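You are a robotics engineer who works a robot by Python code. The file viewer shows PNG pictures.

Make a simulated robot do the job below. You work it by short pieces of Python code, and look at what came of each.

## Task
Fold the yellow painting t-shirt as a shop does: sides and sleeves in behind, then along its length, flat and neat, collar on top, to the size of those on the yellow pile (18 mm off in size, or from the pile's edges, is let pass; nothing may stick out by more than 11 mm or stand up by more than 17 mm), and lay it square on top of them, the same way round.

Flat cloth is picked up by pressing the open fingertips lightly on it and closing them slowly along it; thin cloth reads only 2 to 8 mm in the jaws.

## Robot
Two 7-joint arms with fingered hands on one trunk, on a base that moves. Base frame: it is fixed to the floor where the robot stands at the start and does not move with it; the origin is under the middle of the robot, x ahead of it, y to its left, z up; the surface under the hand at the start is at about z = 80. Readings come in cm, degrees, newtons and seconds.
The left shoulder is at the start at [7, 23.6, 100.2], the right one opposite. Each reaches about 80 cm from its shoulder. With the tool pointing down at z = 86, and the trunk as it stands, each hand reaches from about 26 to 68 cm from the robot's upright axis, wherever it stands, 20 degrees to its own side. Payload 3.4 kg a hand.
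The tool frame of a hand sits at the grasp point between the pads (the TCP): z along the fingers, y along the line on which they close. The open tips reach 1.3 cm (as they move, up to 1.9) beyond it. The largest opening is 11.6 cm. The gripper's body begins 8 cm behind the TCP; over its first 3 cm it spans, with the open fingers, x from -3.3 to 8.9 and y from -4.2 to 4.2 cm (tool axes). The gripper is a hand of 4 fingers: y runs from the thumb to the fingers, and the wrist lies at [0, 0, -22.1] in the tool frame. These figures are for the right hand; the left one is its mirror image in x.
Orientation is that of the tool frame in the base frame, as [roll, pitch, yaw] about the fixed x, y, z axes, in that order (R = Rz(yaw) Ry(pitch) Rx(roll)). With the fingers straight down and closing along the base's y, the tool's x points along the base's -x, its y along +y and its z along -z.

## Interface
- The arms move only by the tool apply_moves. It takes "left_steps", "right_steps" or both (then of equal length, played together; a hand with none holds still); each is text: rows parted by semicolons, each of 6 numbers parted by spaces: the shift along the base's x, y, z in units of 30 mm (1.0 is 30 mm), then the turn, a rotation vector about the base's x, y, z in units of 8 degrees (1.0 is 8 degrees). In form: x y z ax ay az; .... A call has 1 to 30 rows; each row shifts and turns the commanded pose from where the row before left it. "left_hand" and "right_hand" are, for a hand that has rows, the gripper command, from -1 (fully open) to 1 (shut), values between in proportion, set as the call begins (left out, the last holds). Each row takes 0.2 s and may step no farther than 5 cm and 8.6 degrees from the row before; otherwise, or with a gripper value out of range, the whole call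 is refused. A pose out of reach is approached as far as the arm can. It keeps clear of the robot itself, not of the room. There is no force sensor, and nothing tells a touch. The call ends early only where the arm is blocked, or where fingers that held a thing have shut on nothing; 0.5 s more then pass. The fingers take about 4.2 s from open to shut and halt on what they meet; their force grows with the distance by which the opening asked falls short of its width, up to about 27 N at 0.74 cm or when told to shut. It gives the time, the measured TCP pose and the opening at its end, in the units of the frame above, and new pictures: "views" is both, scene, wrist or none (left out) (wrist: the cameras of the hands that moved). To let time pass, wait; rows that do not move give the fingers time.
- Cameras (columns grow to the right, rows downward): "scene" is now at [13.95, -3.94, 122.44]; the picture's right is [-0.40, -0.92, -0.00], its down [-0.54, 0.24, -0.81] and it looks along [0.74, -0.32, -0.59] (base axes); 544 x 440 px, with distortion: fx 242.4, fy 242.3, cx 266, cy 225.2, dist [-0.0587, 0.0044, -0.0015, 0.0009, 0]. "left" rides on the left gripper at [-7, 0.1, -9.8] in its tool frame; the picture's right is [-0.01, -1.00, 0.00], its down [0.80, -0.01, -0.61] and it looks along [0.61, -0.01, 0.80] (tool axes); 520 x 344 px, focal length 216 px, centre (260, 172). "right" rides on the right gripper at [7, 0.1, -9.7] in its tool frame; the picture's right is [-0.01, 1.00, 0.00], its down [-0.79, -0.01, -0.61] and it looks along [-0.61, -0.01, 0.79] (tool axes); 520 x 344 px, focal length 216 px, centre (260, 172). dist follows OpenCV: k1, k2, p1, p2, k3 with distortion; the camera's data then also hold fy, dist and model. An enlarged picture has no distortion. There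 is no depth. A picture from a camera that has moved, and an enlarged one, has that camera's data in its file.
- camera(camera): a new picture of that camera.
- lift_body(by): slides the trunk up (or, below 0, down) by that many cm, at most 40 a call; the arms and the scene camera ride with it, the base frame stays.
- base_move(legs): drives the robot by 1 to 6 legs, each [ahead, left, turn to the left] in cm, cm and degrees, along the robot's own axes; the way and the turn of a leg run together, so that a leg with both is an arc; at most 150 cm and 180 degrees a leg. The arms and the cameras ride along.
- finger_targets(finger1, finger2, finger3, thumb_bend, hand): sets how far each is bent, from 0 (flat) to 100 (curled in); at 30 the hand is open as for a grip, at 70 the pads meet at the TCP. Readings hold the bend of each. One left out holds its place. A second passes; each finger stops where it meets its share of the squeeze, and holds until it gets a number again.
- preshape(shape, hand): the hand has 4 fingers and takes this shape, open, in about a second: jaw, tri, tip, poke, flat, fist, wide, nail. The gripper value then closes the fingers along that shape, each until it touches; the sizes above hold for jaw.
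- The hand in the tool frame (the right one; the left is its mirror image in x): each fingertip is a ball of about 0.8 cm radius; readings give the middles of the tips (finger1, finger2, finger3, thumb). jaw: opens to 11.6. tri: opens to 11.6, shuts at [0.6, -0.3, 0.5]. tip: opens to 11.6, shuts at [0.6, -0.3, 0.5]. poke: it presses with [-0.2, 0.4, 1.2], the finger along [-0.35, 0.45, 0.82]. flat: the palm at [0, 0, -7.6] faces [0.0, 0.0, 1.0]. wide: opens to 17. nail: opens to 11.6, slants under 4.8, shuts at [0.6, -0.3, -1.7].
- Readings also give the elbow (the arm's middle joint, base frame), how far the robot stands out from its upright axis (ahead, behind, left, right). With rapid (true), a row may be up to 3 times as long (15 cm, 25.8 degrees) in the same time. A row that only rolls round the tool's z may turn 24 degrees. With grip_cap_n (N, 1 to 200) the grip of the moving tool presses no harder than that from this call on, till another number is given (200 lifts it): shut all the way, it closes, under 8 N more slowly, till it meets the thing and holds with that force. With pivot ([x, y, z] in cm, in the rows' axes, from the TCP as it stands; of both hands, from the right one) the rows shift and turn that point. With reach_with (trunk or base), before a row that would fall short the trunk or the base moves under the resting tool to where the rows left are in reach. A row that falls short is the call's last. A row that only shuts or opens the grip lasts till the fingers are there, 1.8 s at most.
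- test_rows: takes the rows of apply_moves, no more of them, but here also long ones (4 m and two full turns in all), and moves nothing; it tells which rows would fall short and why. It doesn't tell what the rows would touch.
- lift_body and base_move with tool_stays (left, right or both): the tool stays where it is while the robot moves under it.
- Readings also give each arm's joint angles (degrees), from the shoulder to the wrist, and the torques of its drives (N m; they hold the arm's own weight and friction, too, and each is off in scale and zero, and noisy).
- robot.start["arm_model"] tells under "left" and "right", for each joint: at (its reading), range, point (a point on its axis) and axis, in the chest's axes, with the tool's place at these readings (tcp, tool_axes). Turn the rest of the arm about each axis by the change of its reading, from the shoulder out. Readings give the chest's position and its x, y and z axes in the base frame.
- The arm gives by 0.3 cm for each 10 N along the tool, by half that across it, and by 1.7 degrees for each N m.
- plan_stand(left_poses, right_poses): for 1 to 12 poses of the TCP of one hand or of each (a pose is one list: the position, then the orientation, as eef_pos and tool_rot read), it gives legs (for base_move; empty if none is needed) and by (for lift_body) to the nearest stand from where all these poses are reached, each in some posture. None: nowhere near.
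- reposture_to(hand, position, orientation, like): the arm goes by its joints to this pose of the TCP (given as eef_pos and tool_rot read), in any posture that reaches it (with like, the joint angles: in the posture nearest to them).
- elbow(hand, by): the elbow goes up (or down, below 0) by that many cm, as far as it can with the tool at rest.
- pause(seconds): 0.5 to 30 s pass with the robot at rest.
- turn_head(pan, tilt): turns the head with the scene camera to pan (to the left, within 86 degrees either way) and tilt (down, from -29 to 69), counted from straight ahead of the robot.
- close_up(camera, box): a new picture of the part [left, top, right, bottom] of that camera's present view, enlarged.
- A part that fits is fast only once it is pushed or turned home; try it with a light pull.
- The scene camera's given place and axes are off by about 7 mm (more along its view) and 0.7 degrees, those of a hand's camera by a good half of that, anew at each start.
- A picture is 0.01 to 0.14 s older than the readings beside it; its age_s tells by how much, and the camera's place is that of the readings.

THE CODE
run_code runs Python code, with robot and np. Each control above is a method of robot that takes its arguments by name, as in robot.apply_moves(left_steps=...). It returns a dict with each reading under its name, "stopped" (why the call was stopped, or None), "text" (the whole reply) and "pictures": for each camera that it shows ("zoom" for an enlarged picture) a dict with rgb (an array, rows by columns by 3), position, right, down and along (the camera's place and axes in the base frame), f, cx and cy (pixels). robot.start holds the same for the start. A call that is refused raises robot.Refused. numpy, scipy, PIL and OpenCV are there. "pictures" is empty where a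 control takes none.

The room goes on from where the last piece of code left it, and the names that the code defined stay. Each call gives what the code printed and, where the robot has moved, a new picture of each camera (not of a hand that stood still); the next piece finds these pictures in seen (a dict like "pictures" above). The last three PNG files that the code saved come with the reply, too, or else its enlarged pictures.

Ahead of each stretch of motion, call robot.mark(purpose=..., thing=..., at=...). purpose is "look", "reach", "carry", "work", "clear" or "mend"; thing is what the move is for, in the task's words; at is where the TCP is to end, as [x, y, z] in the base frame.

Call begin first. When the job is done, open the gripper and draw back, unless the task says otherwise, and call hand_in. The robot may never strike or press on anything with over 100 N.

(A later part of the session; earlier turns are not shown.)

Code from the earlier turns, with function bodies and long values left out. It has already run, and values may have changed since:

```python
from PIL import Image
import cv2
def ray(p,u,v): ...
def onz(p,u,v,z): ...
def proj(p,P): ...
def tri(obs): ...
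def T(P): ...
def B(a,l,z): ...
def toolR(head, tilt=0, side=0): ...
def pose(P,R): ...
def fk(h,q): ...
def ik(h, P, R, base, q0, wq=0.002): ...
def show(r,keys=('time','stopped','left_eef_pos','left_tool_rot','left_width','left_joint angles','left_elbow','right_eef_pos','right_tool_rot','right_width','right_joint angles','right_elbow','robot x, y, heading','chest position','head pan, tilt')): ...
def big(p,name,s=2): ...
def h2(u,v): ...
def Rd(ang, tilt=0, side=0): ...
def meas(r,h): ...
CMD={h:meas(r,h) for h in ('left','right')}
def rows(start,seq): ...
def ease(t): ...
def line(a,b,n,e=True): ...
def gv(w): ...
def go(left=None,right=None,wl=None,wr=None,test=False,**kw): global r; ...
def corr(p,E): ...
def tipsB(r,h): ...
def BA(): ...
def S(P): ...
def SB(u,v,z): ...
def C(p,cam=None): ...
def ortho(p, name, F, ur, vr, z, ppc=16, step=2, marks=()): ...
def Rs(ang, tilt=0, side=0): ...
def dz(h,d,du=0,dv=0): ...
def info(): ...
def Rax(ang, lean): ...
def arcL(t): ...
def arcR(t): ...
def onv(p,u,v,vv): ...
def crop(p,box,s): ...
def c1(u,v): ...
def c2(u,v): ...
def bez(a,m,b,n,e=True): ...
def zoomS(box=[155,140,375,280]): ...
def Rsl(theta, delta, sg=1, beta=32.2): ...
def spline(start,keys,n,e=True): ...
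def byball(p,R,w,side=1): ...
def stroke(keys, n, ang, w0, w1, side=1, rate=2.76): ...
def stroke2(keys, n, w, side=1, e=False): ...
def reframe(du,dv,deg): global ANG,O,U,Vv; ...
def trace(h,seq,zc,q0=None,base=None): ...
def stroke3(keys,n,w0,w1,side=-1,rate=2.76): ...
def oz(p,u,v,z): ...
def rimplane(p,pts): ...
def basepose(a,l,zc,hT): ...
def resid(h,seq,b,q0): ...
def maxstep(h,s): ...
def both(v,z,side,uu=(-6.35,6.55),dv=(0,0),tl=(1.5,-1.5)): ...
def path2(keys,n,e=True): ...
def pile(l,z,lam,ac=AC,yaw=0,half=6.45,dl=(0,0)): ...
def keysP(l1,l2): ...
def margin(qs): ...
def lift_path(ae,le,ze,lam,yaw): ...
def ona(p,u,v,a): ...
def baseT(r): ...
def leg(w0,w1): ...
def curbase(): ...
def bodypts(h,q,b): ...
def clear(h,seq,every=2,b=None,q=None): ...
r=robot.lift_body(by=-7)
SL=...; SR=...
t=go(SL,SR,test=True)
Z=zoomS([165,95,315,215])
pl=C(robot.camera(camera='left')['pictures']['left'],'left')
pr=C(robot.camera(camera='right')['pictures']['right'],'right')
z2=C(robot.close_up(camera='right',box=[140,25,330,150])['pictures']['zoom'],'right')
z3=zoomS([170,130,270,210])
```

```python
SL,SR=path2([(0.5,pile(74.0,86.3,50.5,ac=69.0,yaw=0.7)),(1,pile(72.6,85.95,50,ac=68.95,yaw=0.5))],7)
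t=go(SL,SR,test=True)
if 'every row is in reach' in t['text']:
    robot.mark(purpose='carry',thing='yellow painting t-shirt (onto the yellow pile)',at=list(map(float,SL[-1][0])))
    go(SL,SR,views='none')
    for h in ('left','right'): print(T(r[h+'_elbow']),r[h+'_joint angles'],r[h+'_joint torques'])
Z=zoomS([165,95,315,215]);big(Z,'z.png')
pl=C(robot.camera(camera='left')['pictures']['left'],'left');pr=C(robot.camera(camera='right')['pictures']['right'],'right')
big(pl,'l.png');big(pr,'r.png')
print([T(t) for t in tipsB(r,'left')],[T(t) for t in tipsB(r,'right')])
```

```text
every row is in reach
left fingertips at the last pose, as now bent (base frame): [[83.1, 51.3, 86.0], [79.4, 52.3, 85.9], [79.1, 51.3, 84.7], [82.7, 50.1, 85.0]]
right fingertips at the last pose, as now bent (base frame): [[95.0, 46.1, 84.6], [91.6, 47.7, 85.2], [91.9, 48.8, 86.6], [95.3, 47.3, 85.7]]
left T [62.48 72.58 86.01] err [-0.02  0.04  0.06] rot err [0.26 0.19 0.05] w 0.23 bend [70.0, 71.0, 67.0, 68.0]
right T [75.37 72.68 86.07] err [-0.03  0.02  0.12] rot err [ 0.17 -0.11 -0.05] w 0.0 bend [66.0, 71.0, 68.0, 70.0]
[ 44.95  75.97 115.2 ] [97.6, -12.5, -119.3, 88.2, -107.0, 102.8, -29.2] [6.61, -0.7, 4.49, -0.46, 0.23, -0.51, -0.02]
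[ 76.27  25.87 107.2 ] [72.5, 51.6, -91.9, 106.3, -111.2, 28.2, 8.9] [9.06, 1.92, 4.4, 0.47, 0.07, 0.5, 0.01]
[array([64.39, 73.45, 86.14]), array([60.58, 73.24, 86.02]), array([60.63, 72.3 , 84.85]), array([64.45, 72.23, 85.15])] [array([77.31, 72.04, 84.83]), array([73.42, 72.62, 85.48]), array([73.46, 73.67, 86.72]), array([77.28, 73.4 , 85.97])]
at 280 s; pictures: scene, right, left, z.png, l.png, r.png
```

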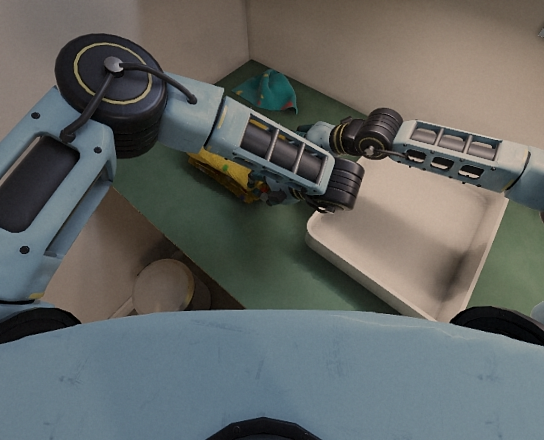

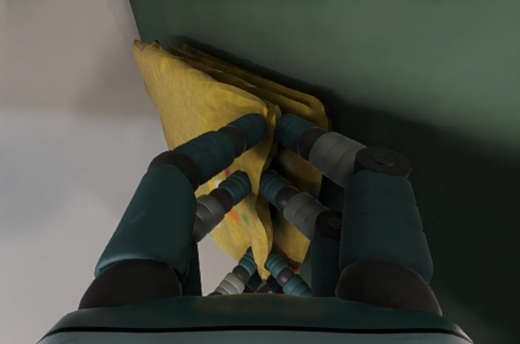

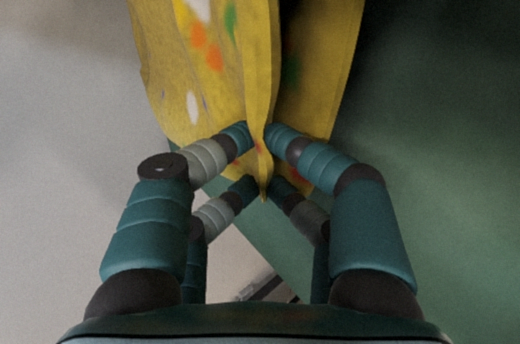

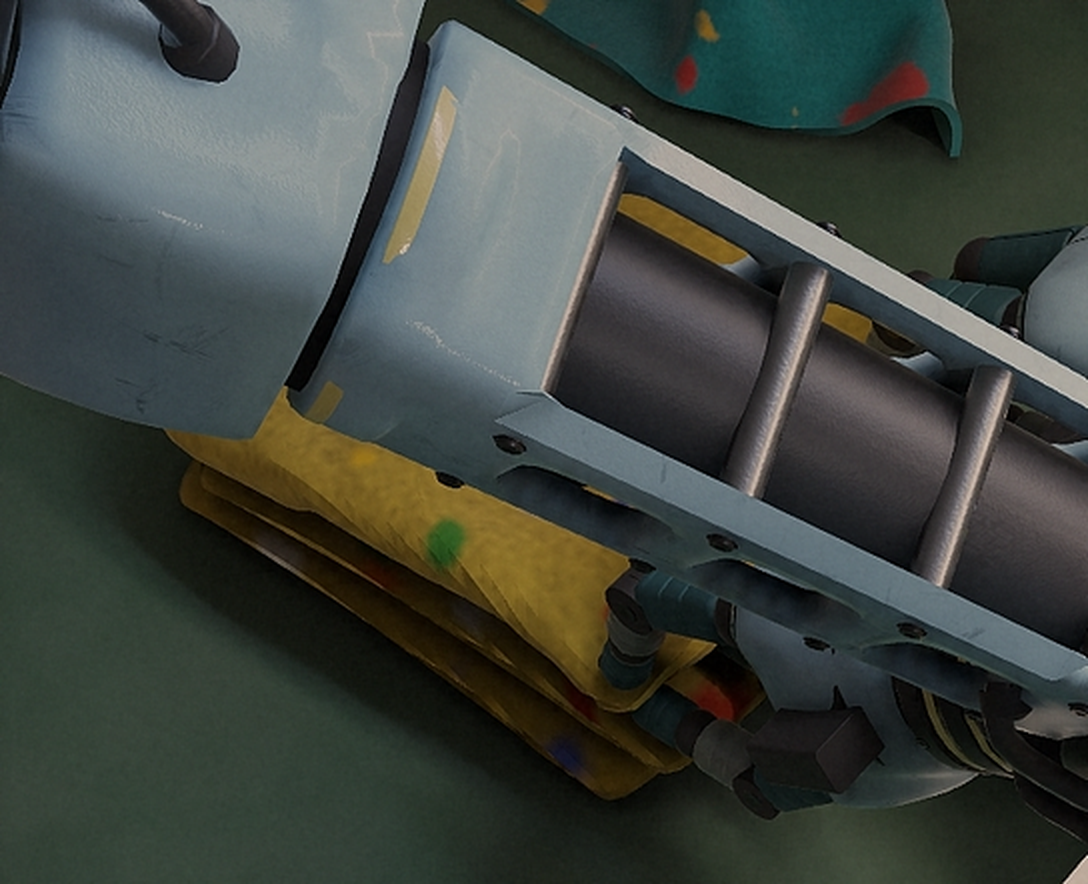

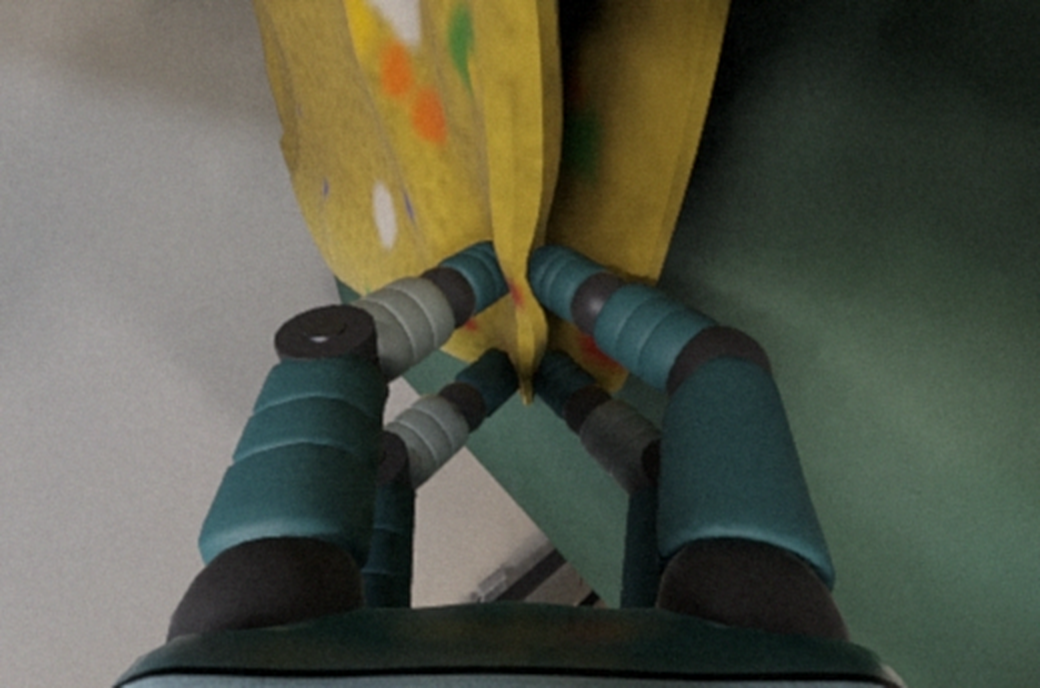

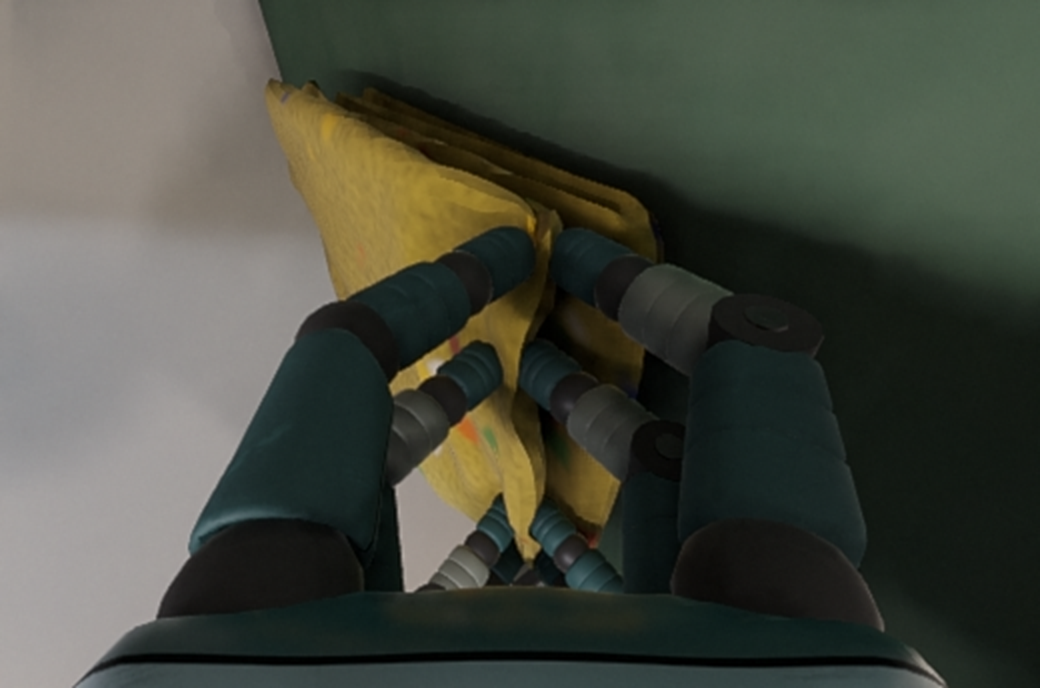

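```python
SL,SR=path2([(0.18,pile(72.55,86.7,50,ac=68.95,yaw=0.5)),(0.42,pile(72.1,87.2,50,ac=68.95,yaw=0.5)),(0.8,pile(69.0,87.6,48,ac=68.95,yaw=0.5)),(1,pile(67.8,89.5,44,ac=68.95,yaw=0.5))],15,e=False)
t=go(SL,SR,test=True)
clear('right',SR,4);clear('left',SL,4)
if 'every row is in reach' in t['text']:
    robot.mark(purpose='clear',thing='yellow painting t-shirt',at=list(map(float,SL[-1][0])))
    go(SL,SR,wl=3.0,wr=3.0,views='none')
    for h in ('left','right'): print(T(r[h+'_elbow']),r[h+'_joint angles'],r[h+'_joint torques'])
Z=zoomS([165,95,315,215]);big(Z,'z.png')
pl=C(robot.camera(camera='left')['pictures']['left'],'left');pr=C(robot.camera(camera='right')['pictures']['right'],'right')
big(pl,'l.png');big(pr,'r.png')
```

```text
every row is in reach
left fingertips at the last pose, as now bent (base frame): [[81.7, 46.7, 89.5], [78.0, 47.7, 89.4], [77.7, 46.6, 88.3], [81.3, 45.4, 88.6]]
right fingertips at the last pose, as now bent (base frame): [[93.6, 41.4, 88.2], [90.1, 43.1, 88.8], [90.5, 44.3, 90.0], [94.0, 42.7, 89.2]]
r 0 [75.4 72.6 86.3] [  73   51  -92  106 -110   28    8] 0.0 elbow [ 76.  26. 107.] shelf elbow 6.3 tray palm 3.8
r 4 [75.4 72.4 87.1] [  73   52  -92  107 -109   29    8] 0.0 elbow [ 76.  26. 108.] shelf elbow 5.9 tray palm 4.3
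r 8 [75.4 70.9 87.4] [  74   55  -92  110 -108   30    7] 0.0 elbow [ 76.  24. 108.] shelf elbow 5.5 tray palm 4.0
r 12 [75.4 68.6 88. ] [  76   59  -92  113 -105   33    6] 0.0 elbow [ 76.  23. 109.] shelf elbow 4.8 tray palm 4.2
r 14 [75.4 67.9 89.5] [  78   60  -91  115 -102   38    5] 0.0 elbow [ 76.  22. 110.] shelf elbow 3.9 tray palm 5.9
l 0 [62.5 72.5 86.3] [  98  -12 -119   88 -107  103  -30] 0.0 elbow [ 45.  76. 115.] shelf wrist 19.3 tray palm 3.8
l 4 [62.5 72.3 87.1] [  98  -12 -118   88 -106  103  -30] 0.0 elbow [ 45.  76. 116.] shelf wrist 18.7 tray palm 4.2
l 8 [62.5 70.8 87.4] [  98  -14 -117   88 -105  104  -29] 0.0 elbow [ 45.  75. 116.] shelf wrist 18.2 tray palm 3.9
l 12 [62.5 68.5 88. ] [  98  -15 -114   87 -104  105  -29] 0.0 elbow [ 45.  75. 116.] shelf wrist 17.3 tray palm 4.1
l 14 [62.5 67.7 89.5] [ 100  -14 -111   89 -102  105  -29] 0.0 elbow [ 45.  75. 117.] shelf wrist 15.7 tray palm 5.9
left T [62.42 67.78 89.48] err [-0.08  0.04 -0.02] rot err [ 0.11  0.05 -0.06] w 3.1 bend [60.0, 60.0, 60.0, 59.0]
right T [75.38 67.86 89.36] err [-0.02  0.01 -0.14] rot err [0.02 0.12 0.06] w 3.08 bend [60.0, 60.0, 59.0, 59.0]
[ 45.06  75.28 116.8 ] [100.2, -13.5, -110.8, 89.9, -101.7, 105.4, -28.7] [8.96, 1.32, 5.04, -1.73, -0.29, 0.62, -0.1]
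[ 75.99  22.33 110.  ] [79.0, 60.0, -91.8, 115.4, -103.2, 38.2, 6.3] [10.68, 0.29, 7.03, 1.03, 0.04, -0.54, -0.07]
at 284 s; pictures: scene, right, left, z.png, l.png, r.png
```

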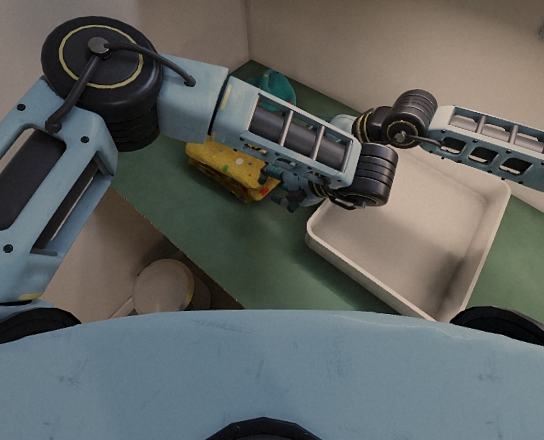

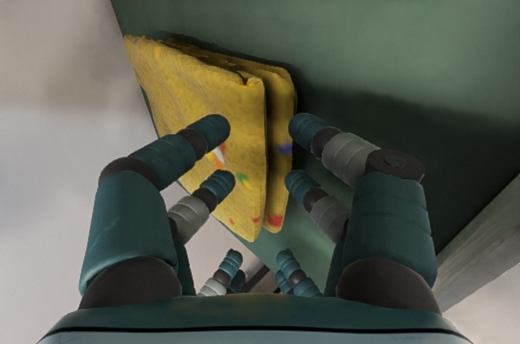

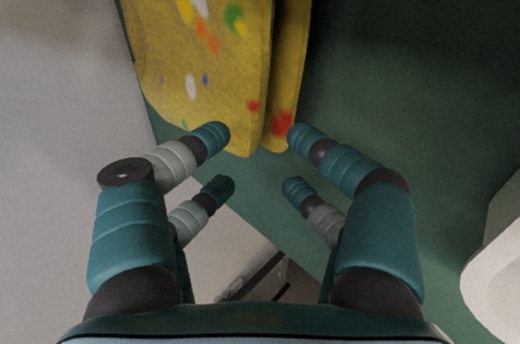

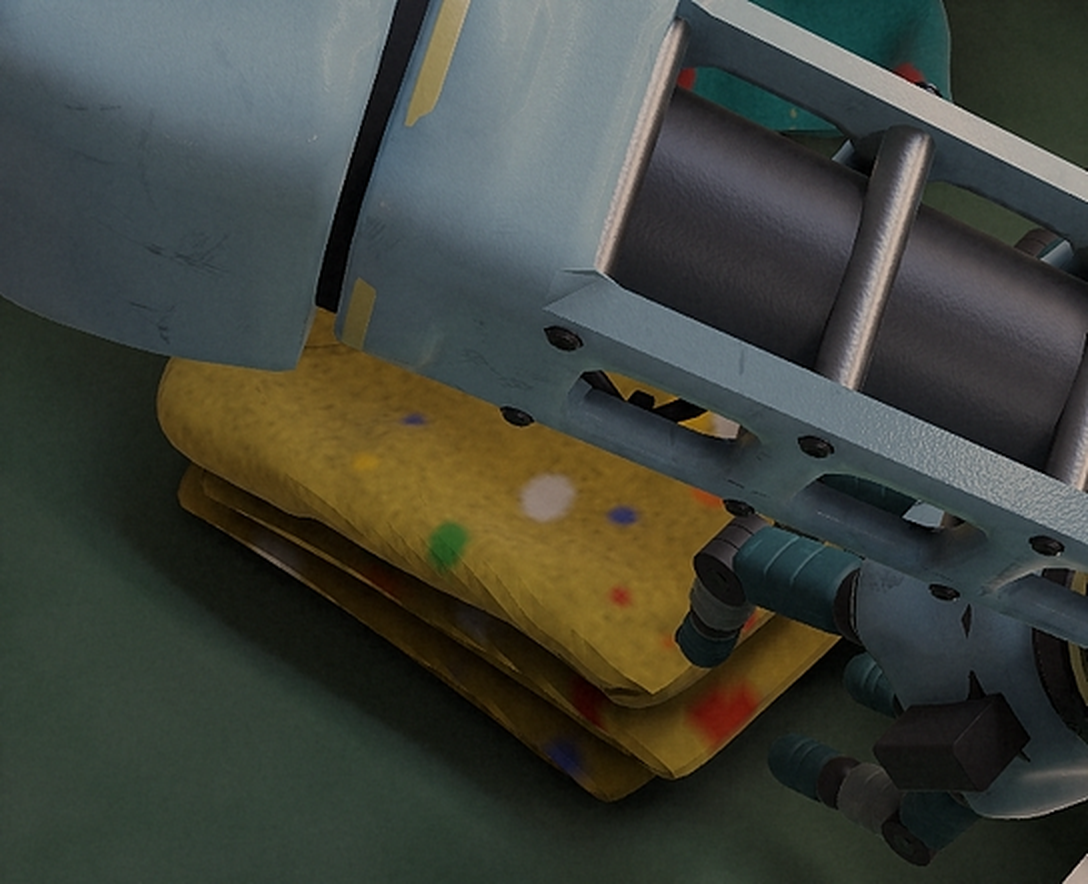

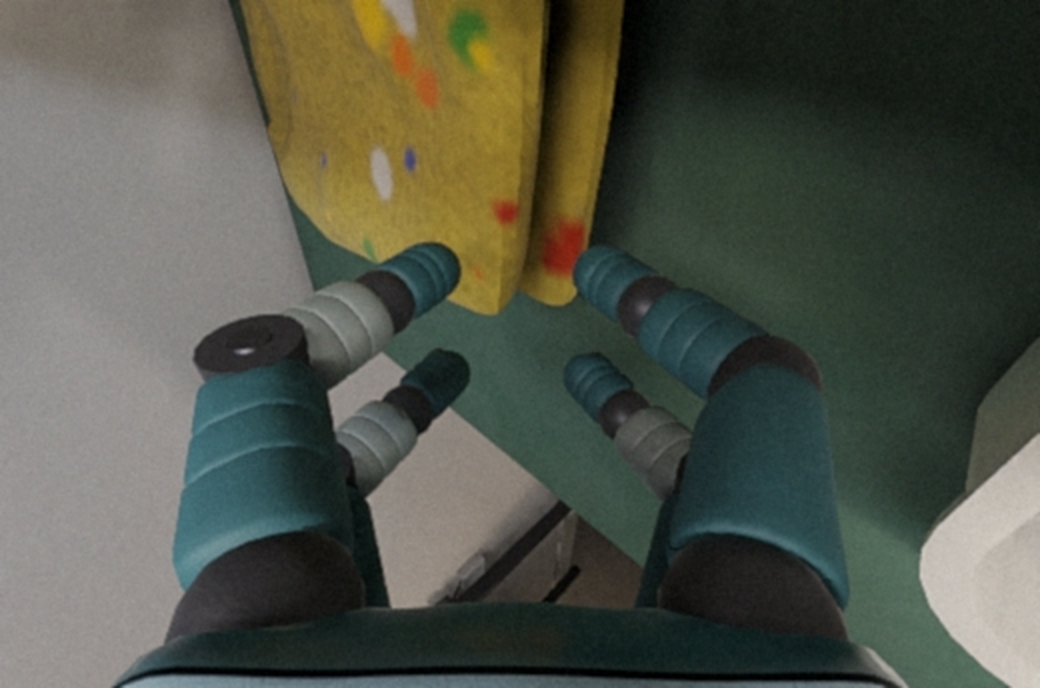

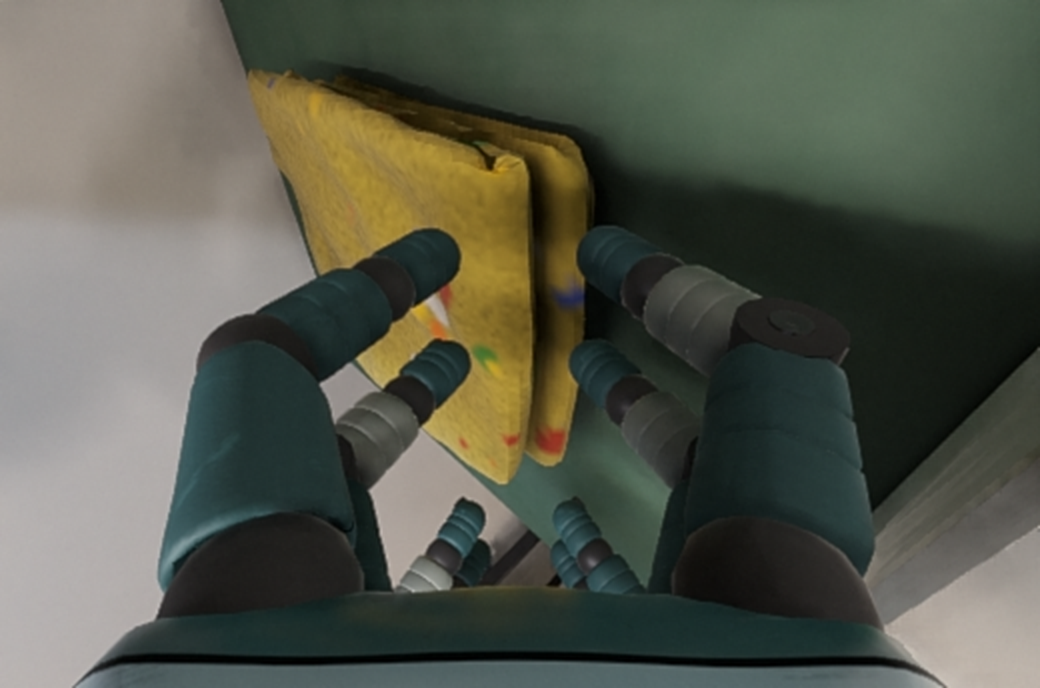

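```python
Za,pla,pra=Z,pl,pr
for nm,o in {'near fold corner':[(Z,(655,693)),(pl,(497,313)),(pr,(503,483))],'red fold':[(pl,(505,211)),(pr,(511,440))],'green fold':[(pl,(465,32)),(pr,(485,355))],'white':[(Z,(548,497)),(pl,(381,174))],'blue':[(Z,(623,515)),(pl,(410,158))],'sblue':[(Z,(414,419)),(pl,(323,160))],'green':[(Z,(447,545)),(pl,(368,247))],'pile red':[(Z,(722,712)),(pl,(565,245)),(pr,(551,440))],'pile corner':[(Z,(672,777)),(pl,(562,305)),(pr,(550,465))],'orange':[(pl,(427,87)),(pr,(436,328))],'red small':[(Z,(621,596)),(pr,(463,443))]}.items():
    X,e=tri([(p,*h2(*q)) for p,q in o]);print(nm,T(X),e)
for q in [(530,180),(533,260),(534,350),(528,440),(505,157)]: print('R edge',q,[T(onz(pr,*h2(*q),z)).round(1) for z in (84.5,85,85.5)])
for q in [(546,10),(540,130),(527,250)]: print('L edge',q,[T(onz(pl,*h2(*q),z)).round(1) for z in (84.5,85,85.5)])
for q in [(588,180),(584,340),(568,440)]: print('R pile edge',q,[T(onz(pr,*h2(*q),z)).round(1) for z in (82.5,83)])
for q in [(157,400),(185,455)]: print('Z',q,[T(onz(Z,*h2(*q),z)).round(1) for z in (84.5,85,85.5,86)])
z2=C(robot.close_up(camera='right',box=[115,20,315,150])['pictures']['zoom'],'right');big(z2,'r.png')
z1=C(robot.close_up(camera='left',box=[100,0,340,170])['pictures']['zoom'],'left');big(z1,'l.png')
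```

```text
near fold corner [60.32 71.79 86.62] [0.23, 0.14, 0.31]
red fold [64.21 71.78 86.19] [0.03, 0.03]
green fold [69.31 73.36 86.31] [0.0, 0.0]
white [64.03 79.39 86.53] [0.0, 0.0]
blue [65.1  77.03 86.42] [0.01, 0.01]
sblue [63.63 85.13 86.6 ] [0.0, 0.0]
green [60.32 80.37 87.16] [0.2, 0.2]
pile red [62.56 70.88 83.7 ] [0.13, 0.07, 0.16]
pile corner [59.76 70.85 83.46] [0.32, 0.13, 0.31]
orange [67.43 78.56 84.85] [0.53, 0.53]
red small [62.22 74.66 87.17] [0.15, 0.15]
R edge (530, 180) [array([77.3, 72.3, 84.5]), array([77.6, 71.8, 85. ]), array([77.8, 71.3, 85.5])]
R edge (533, 260) [array([74.1, 72. , 84.5]), array([74.5, 71.6, 85. ]), array([74.9, 71.1, 85.5])]
R edge (534, 350) [array([69.4, 71.8, 84.5]), array([70. , 71.4, 85. ]), array([70.5, 71. , 85.5])]
R edge (528, 440) [array([62.3, 72.1, 84.5]), array([63.2, 71.7, 85. ]), array([64.1, 71.2, 85.5])]
R edge (505, 157) [array([77.9, 73.6, 84.5]), array([78.1, 73. , 85. ]), array([78.3, 72.5, 85.5])]
L edge (546, 10) [array([69.9, 71.7, 84.5]), array([69.9, 71.3, 85. ]), array([69.9, 70.8, 85.5])]
L edge (540, 130) [array([66.6, 71.8, 84.5]), array([66.7, 71.3, 85. ]), array([66.9, 70.9, 85.5])]
L edge (527, 250) [array([62.1, 72.2, 84.5]), array([62.4, 71.7, 85. ]), array([62.7, 71.3, 85.5])]
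R pile edge (588, 180) [array([77.1, 71.1, 82.5]), array([77.3, 70.7, 83. ])]
R pile edge (584, 340) [array([69.7, 70.4, 82.5]), array([70.1, 70.1, 83. ])]
R pile edge (568, 440) [array([61.8, 70.7, 82.5]), array([62.5, 70.4, 83. ])]
Z (157, 400) [array([59.7, 94.6, 84.5]), array([59.4, 94.1, 85. ]), array([59.2, 93.6, 85.5]), array([59. , 93.1, 86. ])]
Z (185, 455) [array([58.6, 91.9, 84.5]), array([58.3, 91.4, 85. ]), array([58.1, 91. , 85.5]), array([57.9, 90.5, 86. ])]
at 284 s; pictures: r.png, l.png
```

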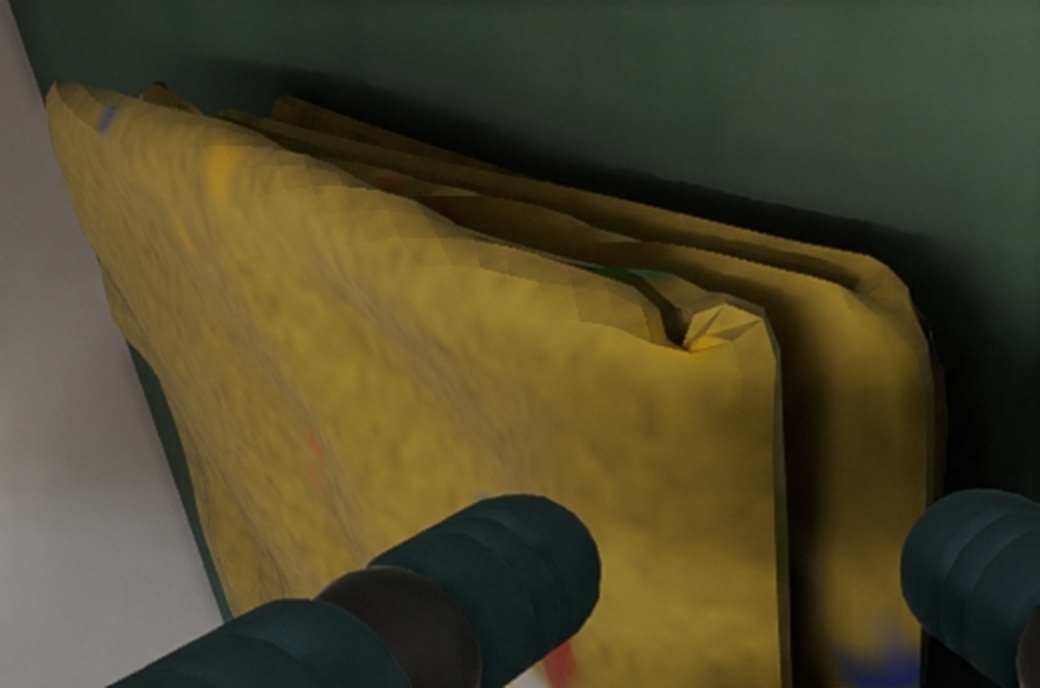

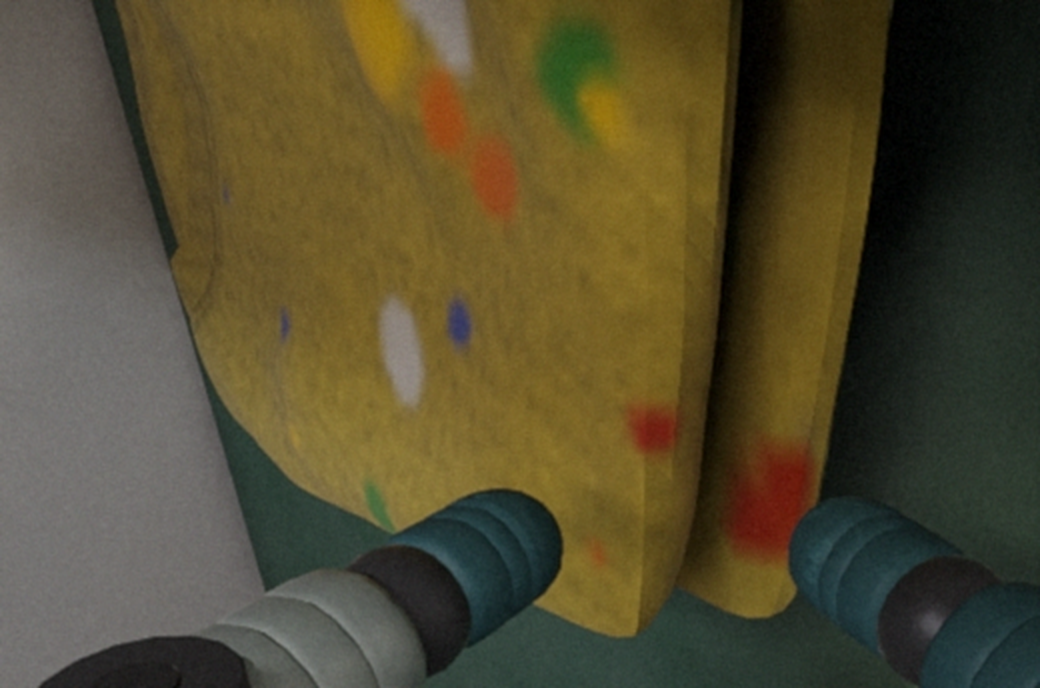

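```python
GL=(B(60.5,87,95),Rd(90,12,5));GR=(B(76,80,95),Rd(270,14,25))
SL=spline(CMD['left'],[(0.35,B(62,71,94.5),Rd(90,4,32)),(1,*GL)],14)
SR=spline(CMD['right'],[(0.35,B(75.4,70,93.5),Rd(270,4,38)),(1,*GR)],14)
print(maxstep('left',SL),maxstep('right',SR));t=go(SL,SR,test=True)
q1=clear('right',SR,3);q2=clear('left',SL,3)
b=curbase()
print(bodypts('left',q2,b),bodypts('right',q1,b))
bp=bodypts('left',q2,b)
sc=C(robot.camera(camera='scene')['pictures']['scene'],'scene')
im=np.ascontiguousarray(sc['rgb'].copy())
for h,q in (('left',q2),('right',q1)):
    for k,(p,rad) in bodypts(h,q,b).items():
        P=B(*p);u,v=np.ravel(proj(sc,P[None]));cv2.circle(im,(int(u),int(v)),int(242*rad/((P-sc['position'])@sc['along'])),(255,0,0) if h=='left' else (0,0,255),1)
Image.fromarray(im).resize((1088,880)).save('z.png')
```

```text
(np.float64(2.26406909346866), np.float64(4.000730333326654)) (np.float64(1.4173707242637685), np.float64(2.3300524285946875))
every row is in reach
left fingertips at the last pose, as now bent (base frame): [[85.9, 67.0, 95.1], [82.4, 68.2, 94.2], [81.0, 63.8, 93.9], [84.4, 62.7, 94.7]]
right fingertips at the last pose, as now bent (base frame): [[97.4, 51.5, 93.9], [94.0, 53.0, 93.1], [95.2, 57.0, 95.0], [98.6, 55.5, 96.0]]
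r 0 [75.4 68.  90. ] [  80   59  -92  115 -103   40    7] 0.0 elbow [ 76.  23. 110.] shelf elbow 3.4 tray palm 6.6
r 3 [75.4 69.1 92.6] [  84   56  -90  115 -106   48   14] 0.0 elbow [ 77.  24. 112.] shelf elbow 2.1 tray palm 9.9
r 6 [75.5 71.5 94.1] [  89   47  -91  111 -108   57   20] 0.0 elbow [ 77.  29. 113.] shelf elbow 0.8 tray palm 12.8
r 9 [75.7 75.5 94.8] [  92   35  -91  100 -108   64   22] 0.0 elbow [ 77.  35. 114.] shelf elbow -0.2 tray palm 16.1
r 12 [75.9 79.2 95. ] [  93   23  -92   88 -107   68   21] 0.0 elbow [ 75.  40. 115.] shelf elbow -0.3 tray palm 19.1
r 13 [76. 80. 95.] [  93   21  -93   85 -107   69   20] 0.0 elbow [ 75.  41. 115.] shelf elbow -0.2 tray palm 19.8
l 0 [62.5 67.9 90.2] [ 101  -12 -110   91 -101  105  -30] 0.0 elbow [ 45.  76. 117.] shelf wrist 15.1 tray palm 6.9
l 3 [62.2 69.6 93.6] [ 104   -3 -104   97  -99  103  -33] 0.0 elbow [ 43.  80. 119.] shelf wrist 12.9 tray palm 11.6
l 6 [61.7 73.4 94.7] [ 104   12 -101  104  -99   96  -40] 0.0 elbow [ 38.  85. 119.] shelf wrist 13.1 tray palm 15.6
l 9 [61.1 79.7 94.9] [102  29 -98 107 -97  87 -53] 0.0 elbow [ 32.  90. 118.] shelf cam 13.9 tray palm 21.3
l 12 [60.6 85.7 95. ] [100  40 -96 102 -93  81 -67] 0.0 elbow [ 27.  92. 117.] shelf cam 14.1 tray palm 27.3
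l 13 [60.5 87.  95. ] [ 99  42 -95 101 -92  80 -71] 0.0 elbow [ 26.  92. 116.] shelf cam 14.2 tray palm 28.6
{'elbow': (array([ 26.27,  92.29, 116.46]), 7.5), 'fore': (array([ 41.08,  88.7 , 116.52]), 6), 'wrist': (array([ 55.9 ,  85.11, 116.57]), 7), 'palm': (array([ 58.21,  86.06, 105.72]), 5), 'cam': (array([ 65.93,  85.87, 107.86]), 4)} {'elbow': (array([ 74.64,  40.69, 114.8 ]), 7.5), 'fore': (array([ 72.63,  55.8 , 114.64]), 6), 'wrist': (array([ 70.63,  70.91, 114.47]), 7), 'palm': (array([ 73.34,  75.49, 104.67]), 5), 'cam': (array([ 80.98,  74.47, 106.87]), 4)}
at 284 s; pictures: scene, z.png
```

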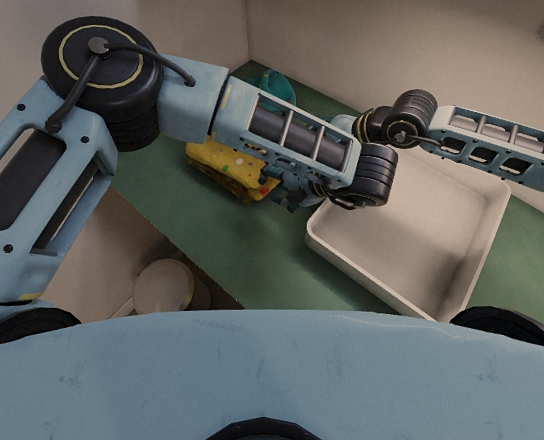

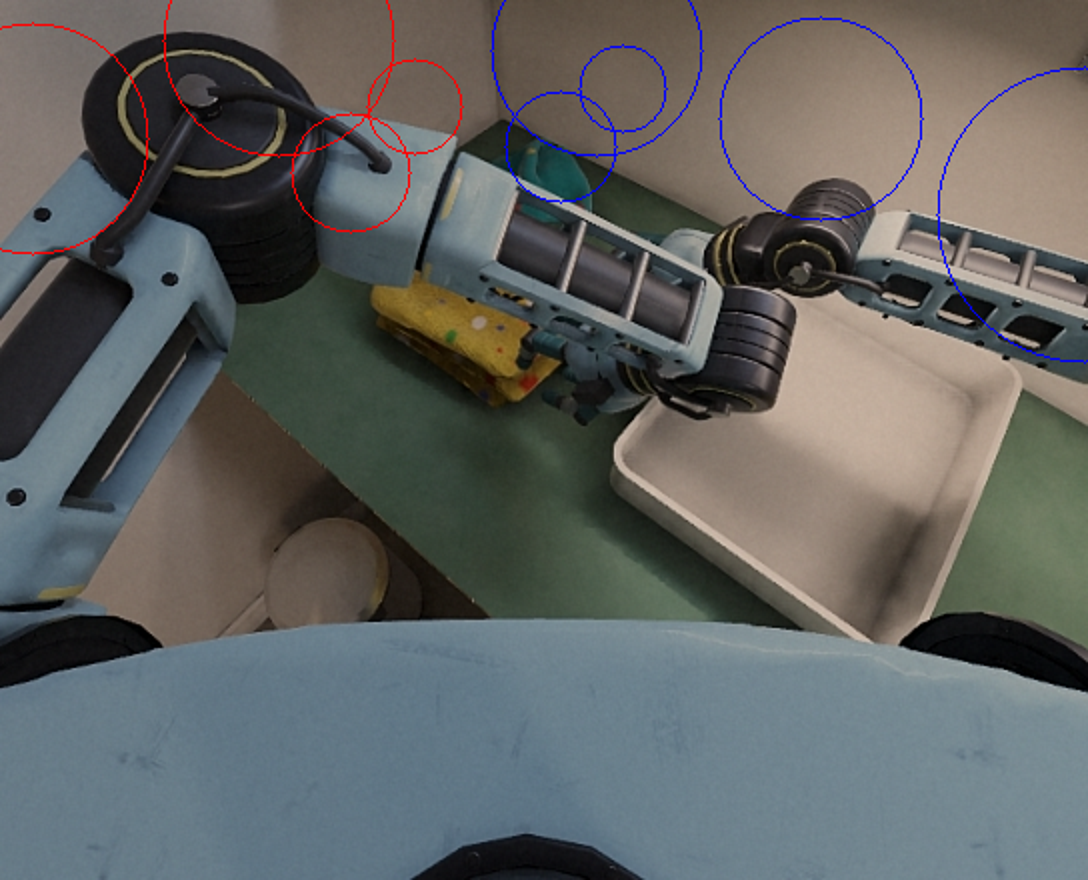

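```python
GL=(B(60,88,94.5),Rd(90,10,3))
SL=spline(CMD['left'],[(0.35,B(61.8,71.5,94.3),Rd(90,4,32)),(1,*GL)],14)
print(maxstep('left',SL));t=go(SL,None,test=True)
if 'every row is in reach' in t['text']:
    robot.mark(purpose='reach',thing='yellow painting t-shirt (its near edge)',at=list(map(float,SL[-1][0])))
    go(SL,None,views='none')
Z=zoomS([175,100,315,215]);big(Z,'z.png');ortho(Z,'o.png',B,(54,84),(66,100),86.2,ppc=24)
pl=C(robot.camera(camera='left')['pictures']['left'],'left');pr=C(robot.camera(camera='right')['pictures']['right'],'right')
big(pl,'l.png')
```

```text
(np.float64(2.3164792120802637), np.float64(4.208804181712425))
every row is in reach
left fingertips at the last pose, as now bent (base frame): [[85.7, 68.1, 94.5], [82.2, 69.3, 93.7], [80.8, 64.9, 93.6], [84.3, 63.8, 94.2]]
left T [59.92 88.04 94.42] err [-0.08  0.04 -0.08] rot err [-0.11  0.13  0.  ] w 3.1 bend [60.0, 60.0, 60.0, 59.0]
at 288 s; pictures: scene, left, z.png, o.png, l.png
```

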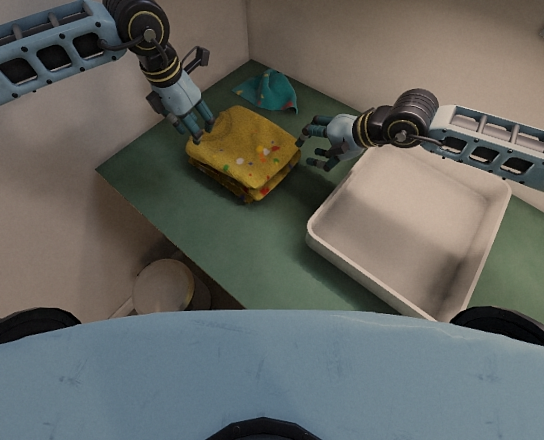

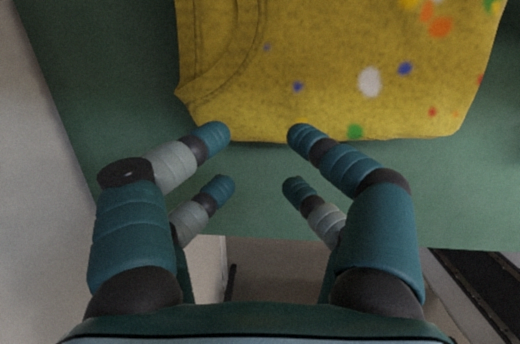

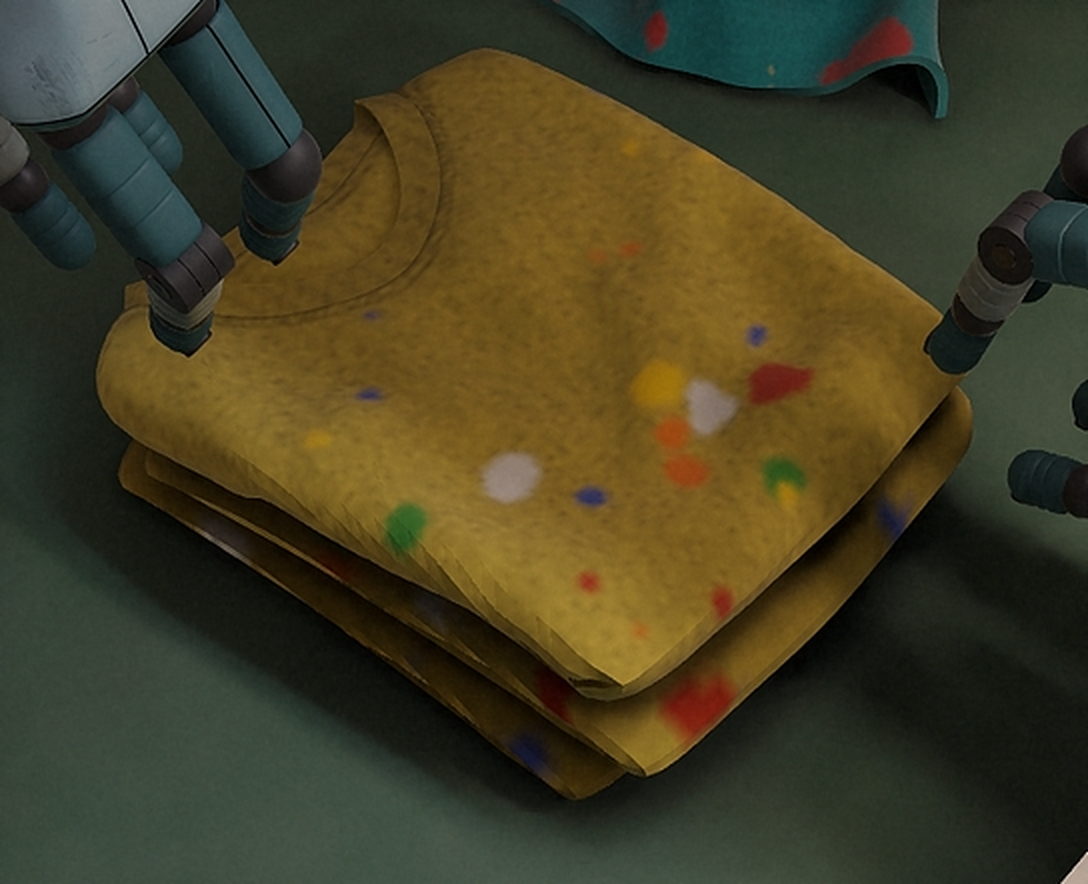

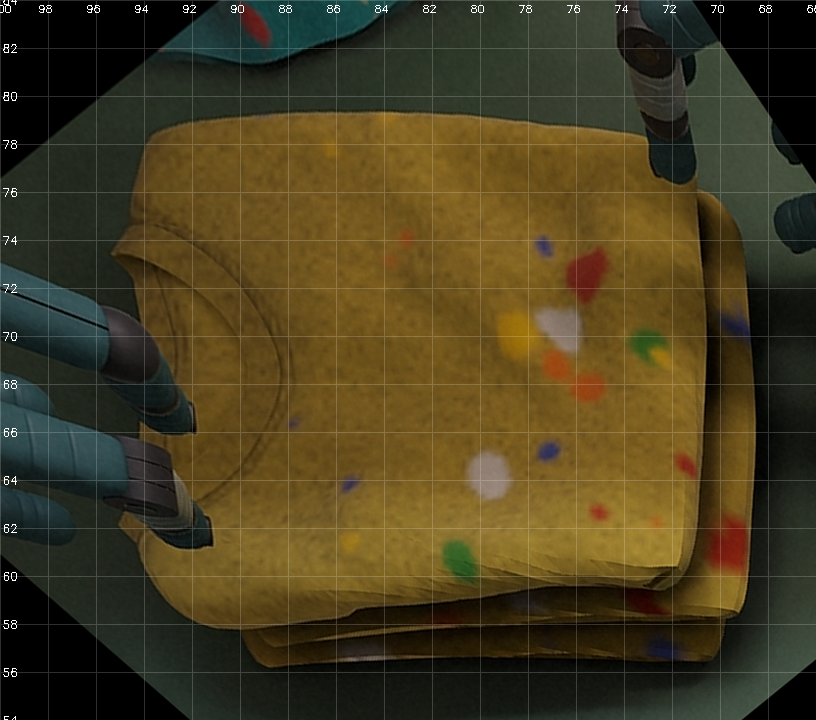

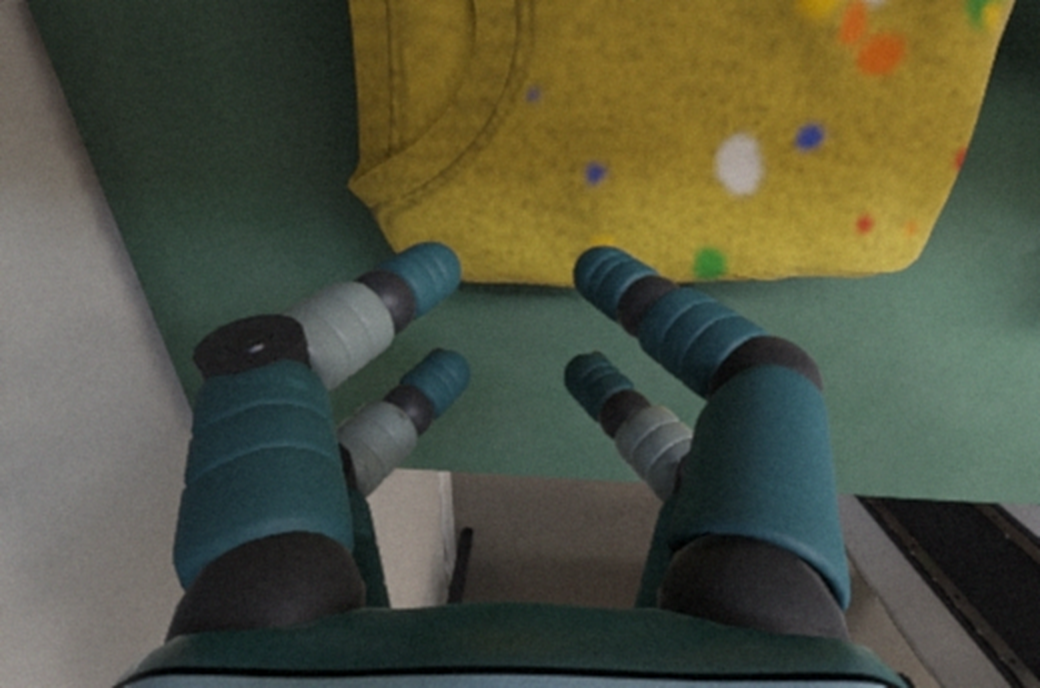

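```python
zl=C(robot.close_up(camera='left',box=[165,0,520,155])['pictures']['zoom'],'left')
zr=C(robot.close_up(camera='right',box=[115,20,315,250])['pictures']['zoom'],'right')
print(zl['rgb'].shape,zl['f'],zr['rgb'].shape,zr['f'])
from scipy.ndimage import gaussian_filter as gf
def sweep(p1,p2,zs,ar=(56,82),lr=(68,98),ppc=8,sig=7):
    sc=[]
    for z in zs:
        I=[]
        for p in (p1,p2):
            im=ortho(p,None,B,ar,lr,z,ppc=ppc*2,step=1000).astype(np.float32)
            g=cv2.resize(im,None,fx=.5,fy=.5,interpolation=cv2.INTER_AREA)
            g=np.log(g+8);g=g-gf(g,(4,4,0));I.append(gf(g,(.7,.7,0)))
        n=gf((I[0]*I[1]).sum(2),sig)/np.sqrt(gf((I[0]**2).sum(2),sig)*gf((I[1]**2).sum(2),sig)+1e-9);sc.append(n)
    sc=np.array(sc);return np.array(zs)[sc.argmax(0)],sc.max(0)
def table(H,Q,thr=.3,ar=(56,82),lr=(68,98),ppc=8):
    ls=np.arange(95,70,-2);print('a\\l  '+' '.join('%5d'%l for l in ls))
    for a in np.arange(79,58,-1.5):
        print('%5.1f'%a+' '.join(('%5.1f'%H[int((ar[1]-a)*ppc),int((lr[1]-l)*ppc)]) if Q[int((ar[1]-a)*ppc),int((lr[1]-l)*ppc)]>thr else '    .' for l in ls))
zs=np.arange(83.5,88.6,.1)
H,Q=sweep(Z,zl,zs);table(H,Q)
H2,Q2=sweep(Z,zr,zs);table(H2,Q2)
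for nm,o in {'near collar':[(Z,(126,287)),(pl,(349,183))],'white':[(Z,(511,477)),(pl,(739,164))],'green':[(Z,(405,527)),(pl,(709,263))],'red':[(Z,(589,582)),(pl,(864,223))],'sblue':[(Z,(370,395)),(pl,(595,173))],'corner':[(Z,(624,685)),(pl,(915,263))],'yellow':[(Z,(318,439)),(pl,(603,243))]}.items():
    X,e=tri([(p,*h2(*q)) for p,q in o]);print(nm,T(X),e)
```

```text
(344, 520, 3) 316.0 (344, 520, 3) 322.7
a\l     95    93    91    89    87    85    83    81    79    77    75    73    71
 79.0    .     .     .     .     .     .     .     .     .     .     .     .     .
 77.5    .     .     .     .     .     .     .     .     .     .     .     .     .
 76.0    .     .     .     .     .     .     .     .     .     .     .     .     .
 74.5    .     .     .     .     .     .     .     .     .     .     .     .     .
 73.0    .     .     .     .     .     .     .     .     .     .     .     .     .
 71.5    .     .     .     .     .     .     .     .     .     .     .     .     .
 70.0    .     .     .     .     .     .     .     .     .     .     .  86.5     .
 68.5    .     .     .     .     .     .     .     .     .     .     .  86.4  85.4
 67.0    .     .     .     .     .     .     .     .     .  86.2  86.3  85.6  83.8
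 65.5    .     .     .  86.0  86.2  86.5  86.3  86.2  86.2  86.3  86.3  85.9  84.1
 64.0    .     .  86.0  86.0  86.4  86.5  86.5  86.2  86.3  86.3     .     .  86.1
 62.5    .     .     .     .  86.5  86.5     .  86.3  86.6  86.5  87.2     .  86.2
 61.0 84.7     .     .  85.4     .  84.1     .  87.1  87.1  86.6  86.5     .  84.4
 59.5 84.4     .  85.2  85.4  85.7     .     .  86.3  86.5  86.6  86.5     .  84.4
a\l     95    93    91    89    87    85    83    81    79    77    75    73    71
 79.0    .  84.5  84.6  84.6  84.6  86.2  86.3  86.3  86.3  86.3  86.3     .     .
 77.5    .  86.0  86.2  86.1  86.2  86.3  86.3  86.4  86.4  86.4  86.3     .     .
 76.0    .     .     .     .     .     .     .     .     .     .     .  85.1  85.2
 74.5 84.5  85.9  86.7     .     .     .     .     .     .     .     .  85.5  85.5
 73.0    .  86.0     .     .     .     .     .     .     .     .     .  85.6  85.5
 71.5    .  88.4     .     .     .     .     .     .     .  86.4     .  85.5  85.5
 70.0    .     .     .     .     .     .     .     .     .  86.4     .  86.4  85.8
 68.5    .     .     .     .     .     .     .     .     .     .     .  85.5  85.8
 67.0    .     .     .     .     .     .     .     .     .     .     .  85.6  85.8
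 65.5    .     .     .     .     .     .     .     .     .     .     .  85.8  86.0
 64.0    .     .     .     .     .     .     .     .     .     .     .     .  85.6
 62.5    .     .     .     .     .     .     .     .     .     .  87.2     .     .
 61.0    .  86.2     .     .     .     .     .     .     .  86.9  86.9  87.5  87.3
 59.5    .     .     .     .  86.8     .  84.6     .     .  86.9  86.9     .     .
near collar [62.74 96.27 85.01] [0.04, 0.04]
white [64.05 79.61 86.28] [0.12, 0.12]
green [60.15 80.27 87.09] [0.07, 0.07]
red [62.03 74.55 87.15] [0.11, 0.11]
sblue [63.61 85.31 86.42] [0.13, 0.13]
corner [60.24 71.56 86.64] [0.0, 0.0]
yellow [60.92 84.8  87.1 ] [0.12, 0.12]
at 288 s; pictures: 355_zoom.png, 356_zoom.png
```

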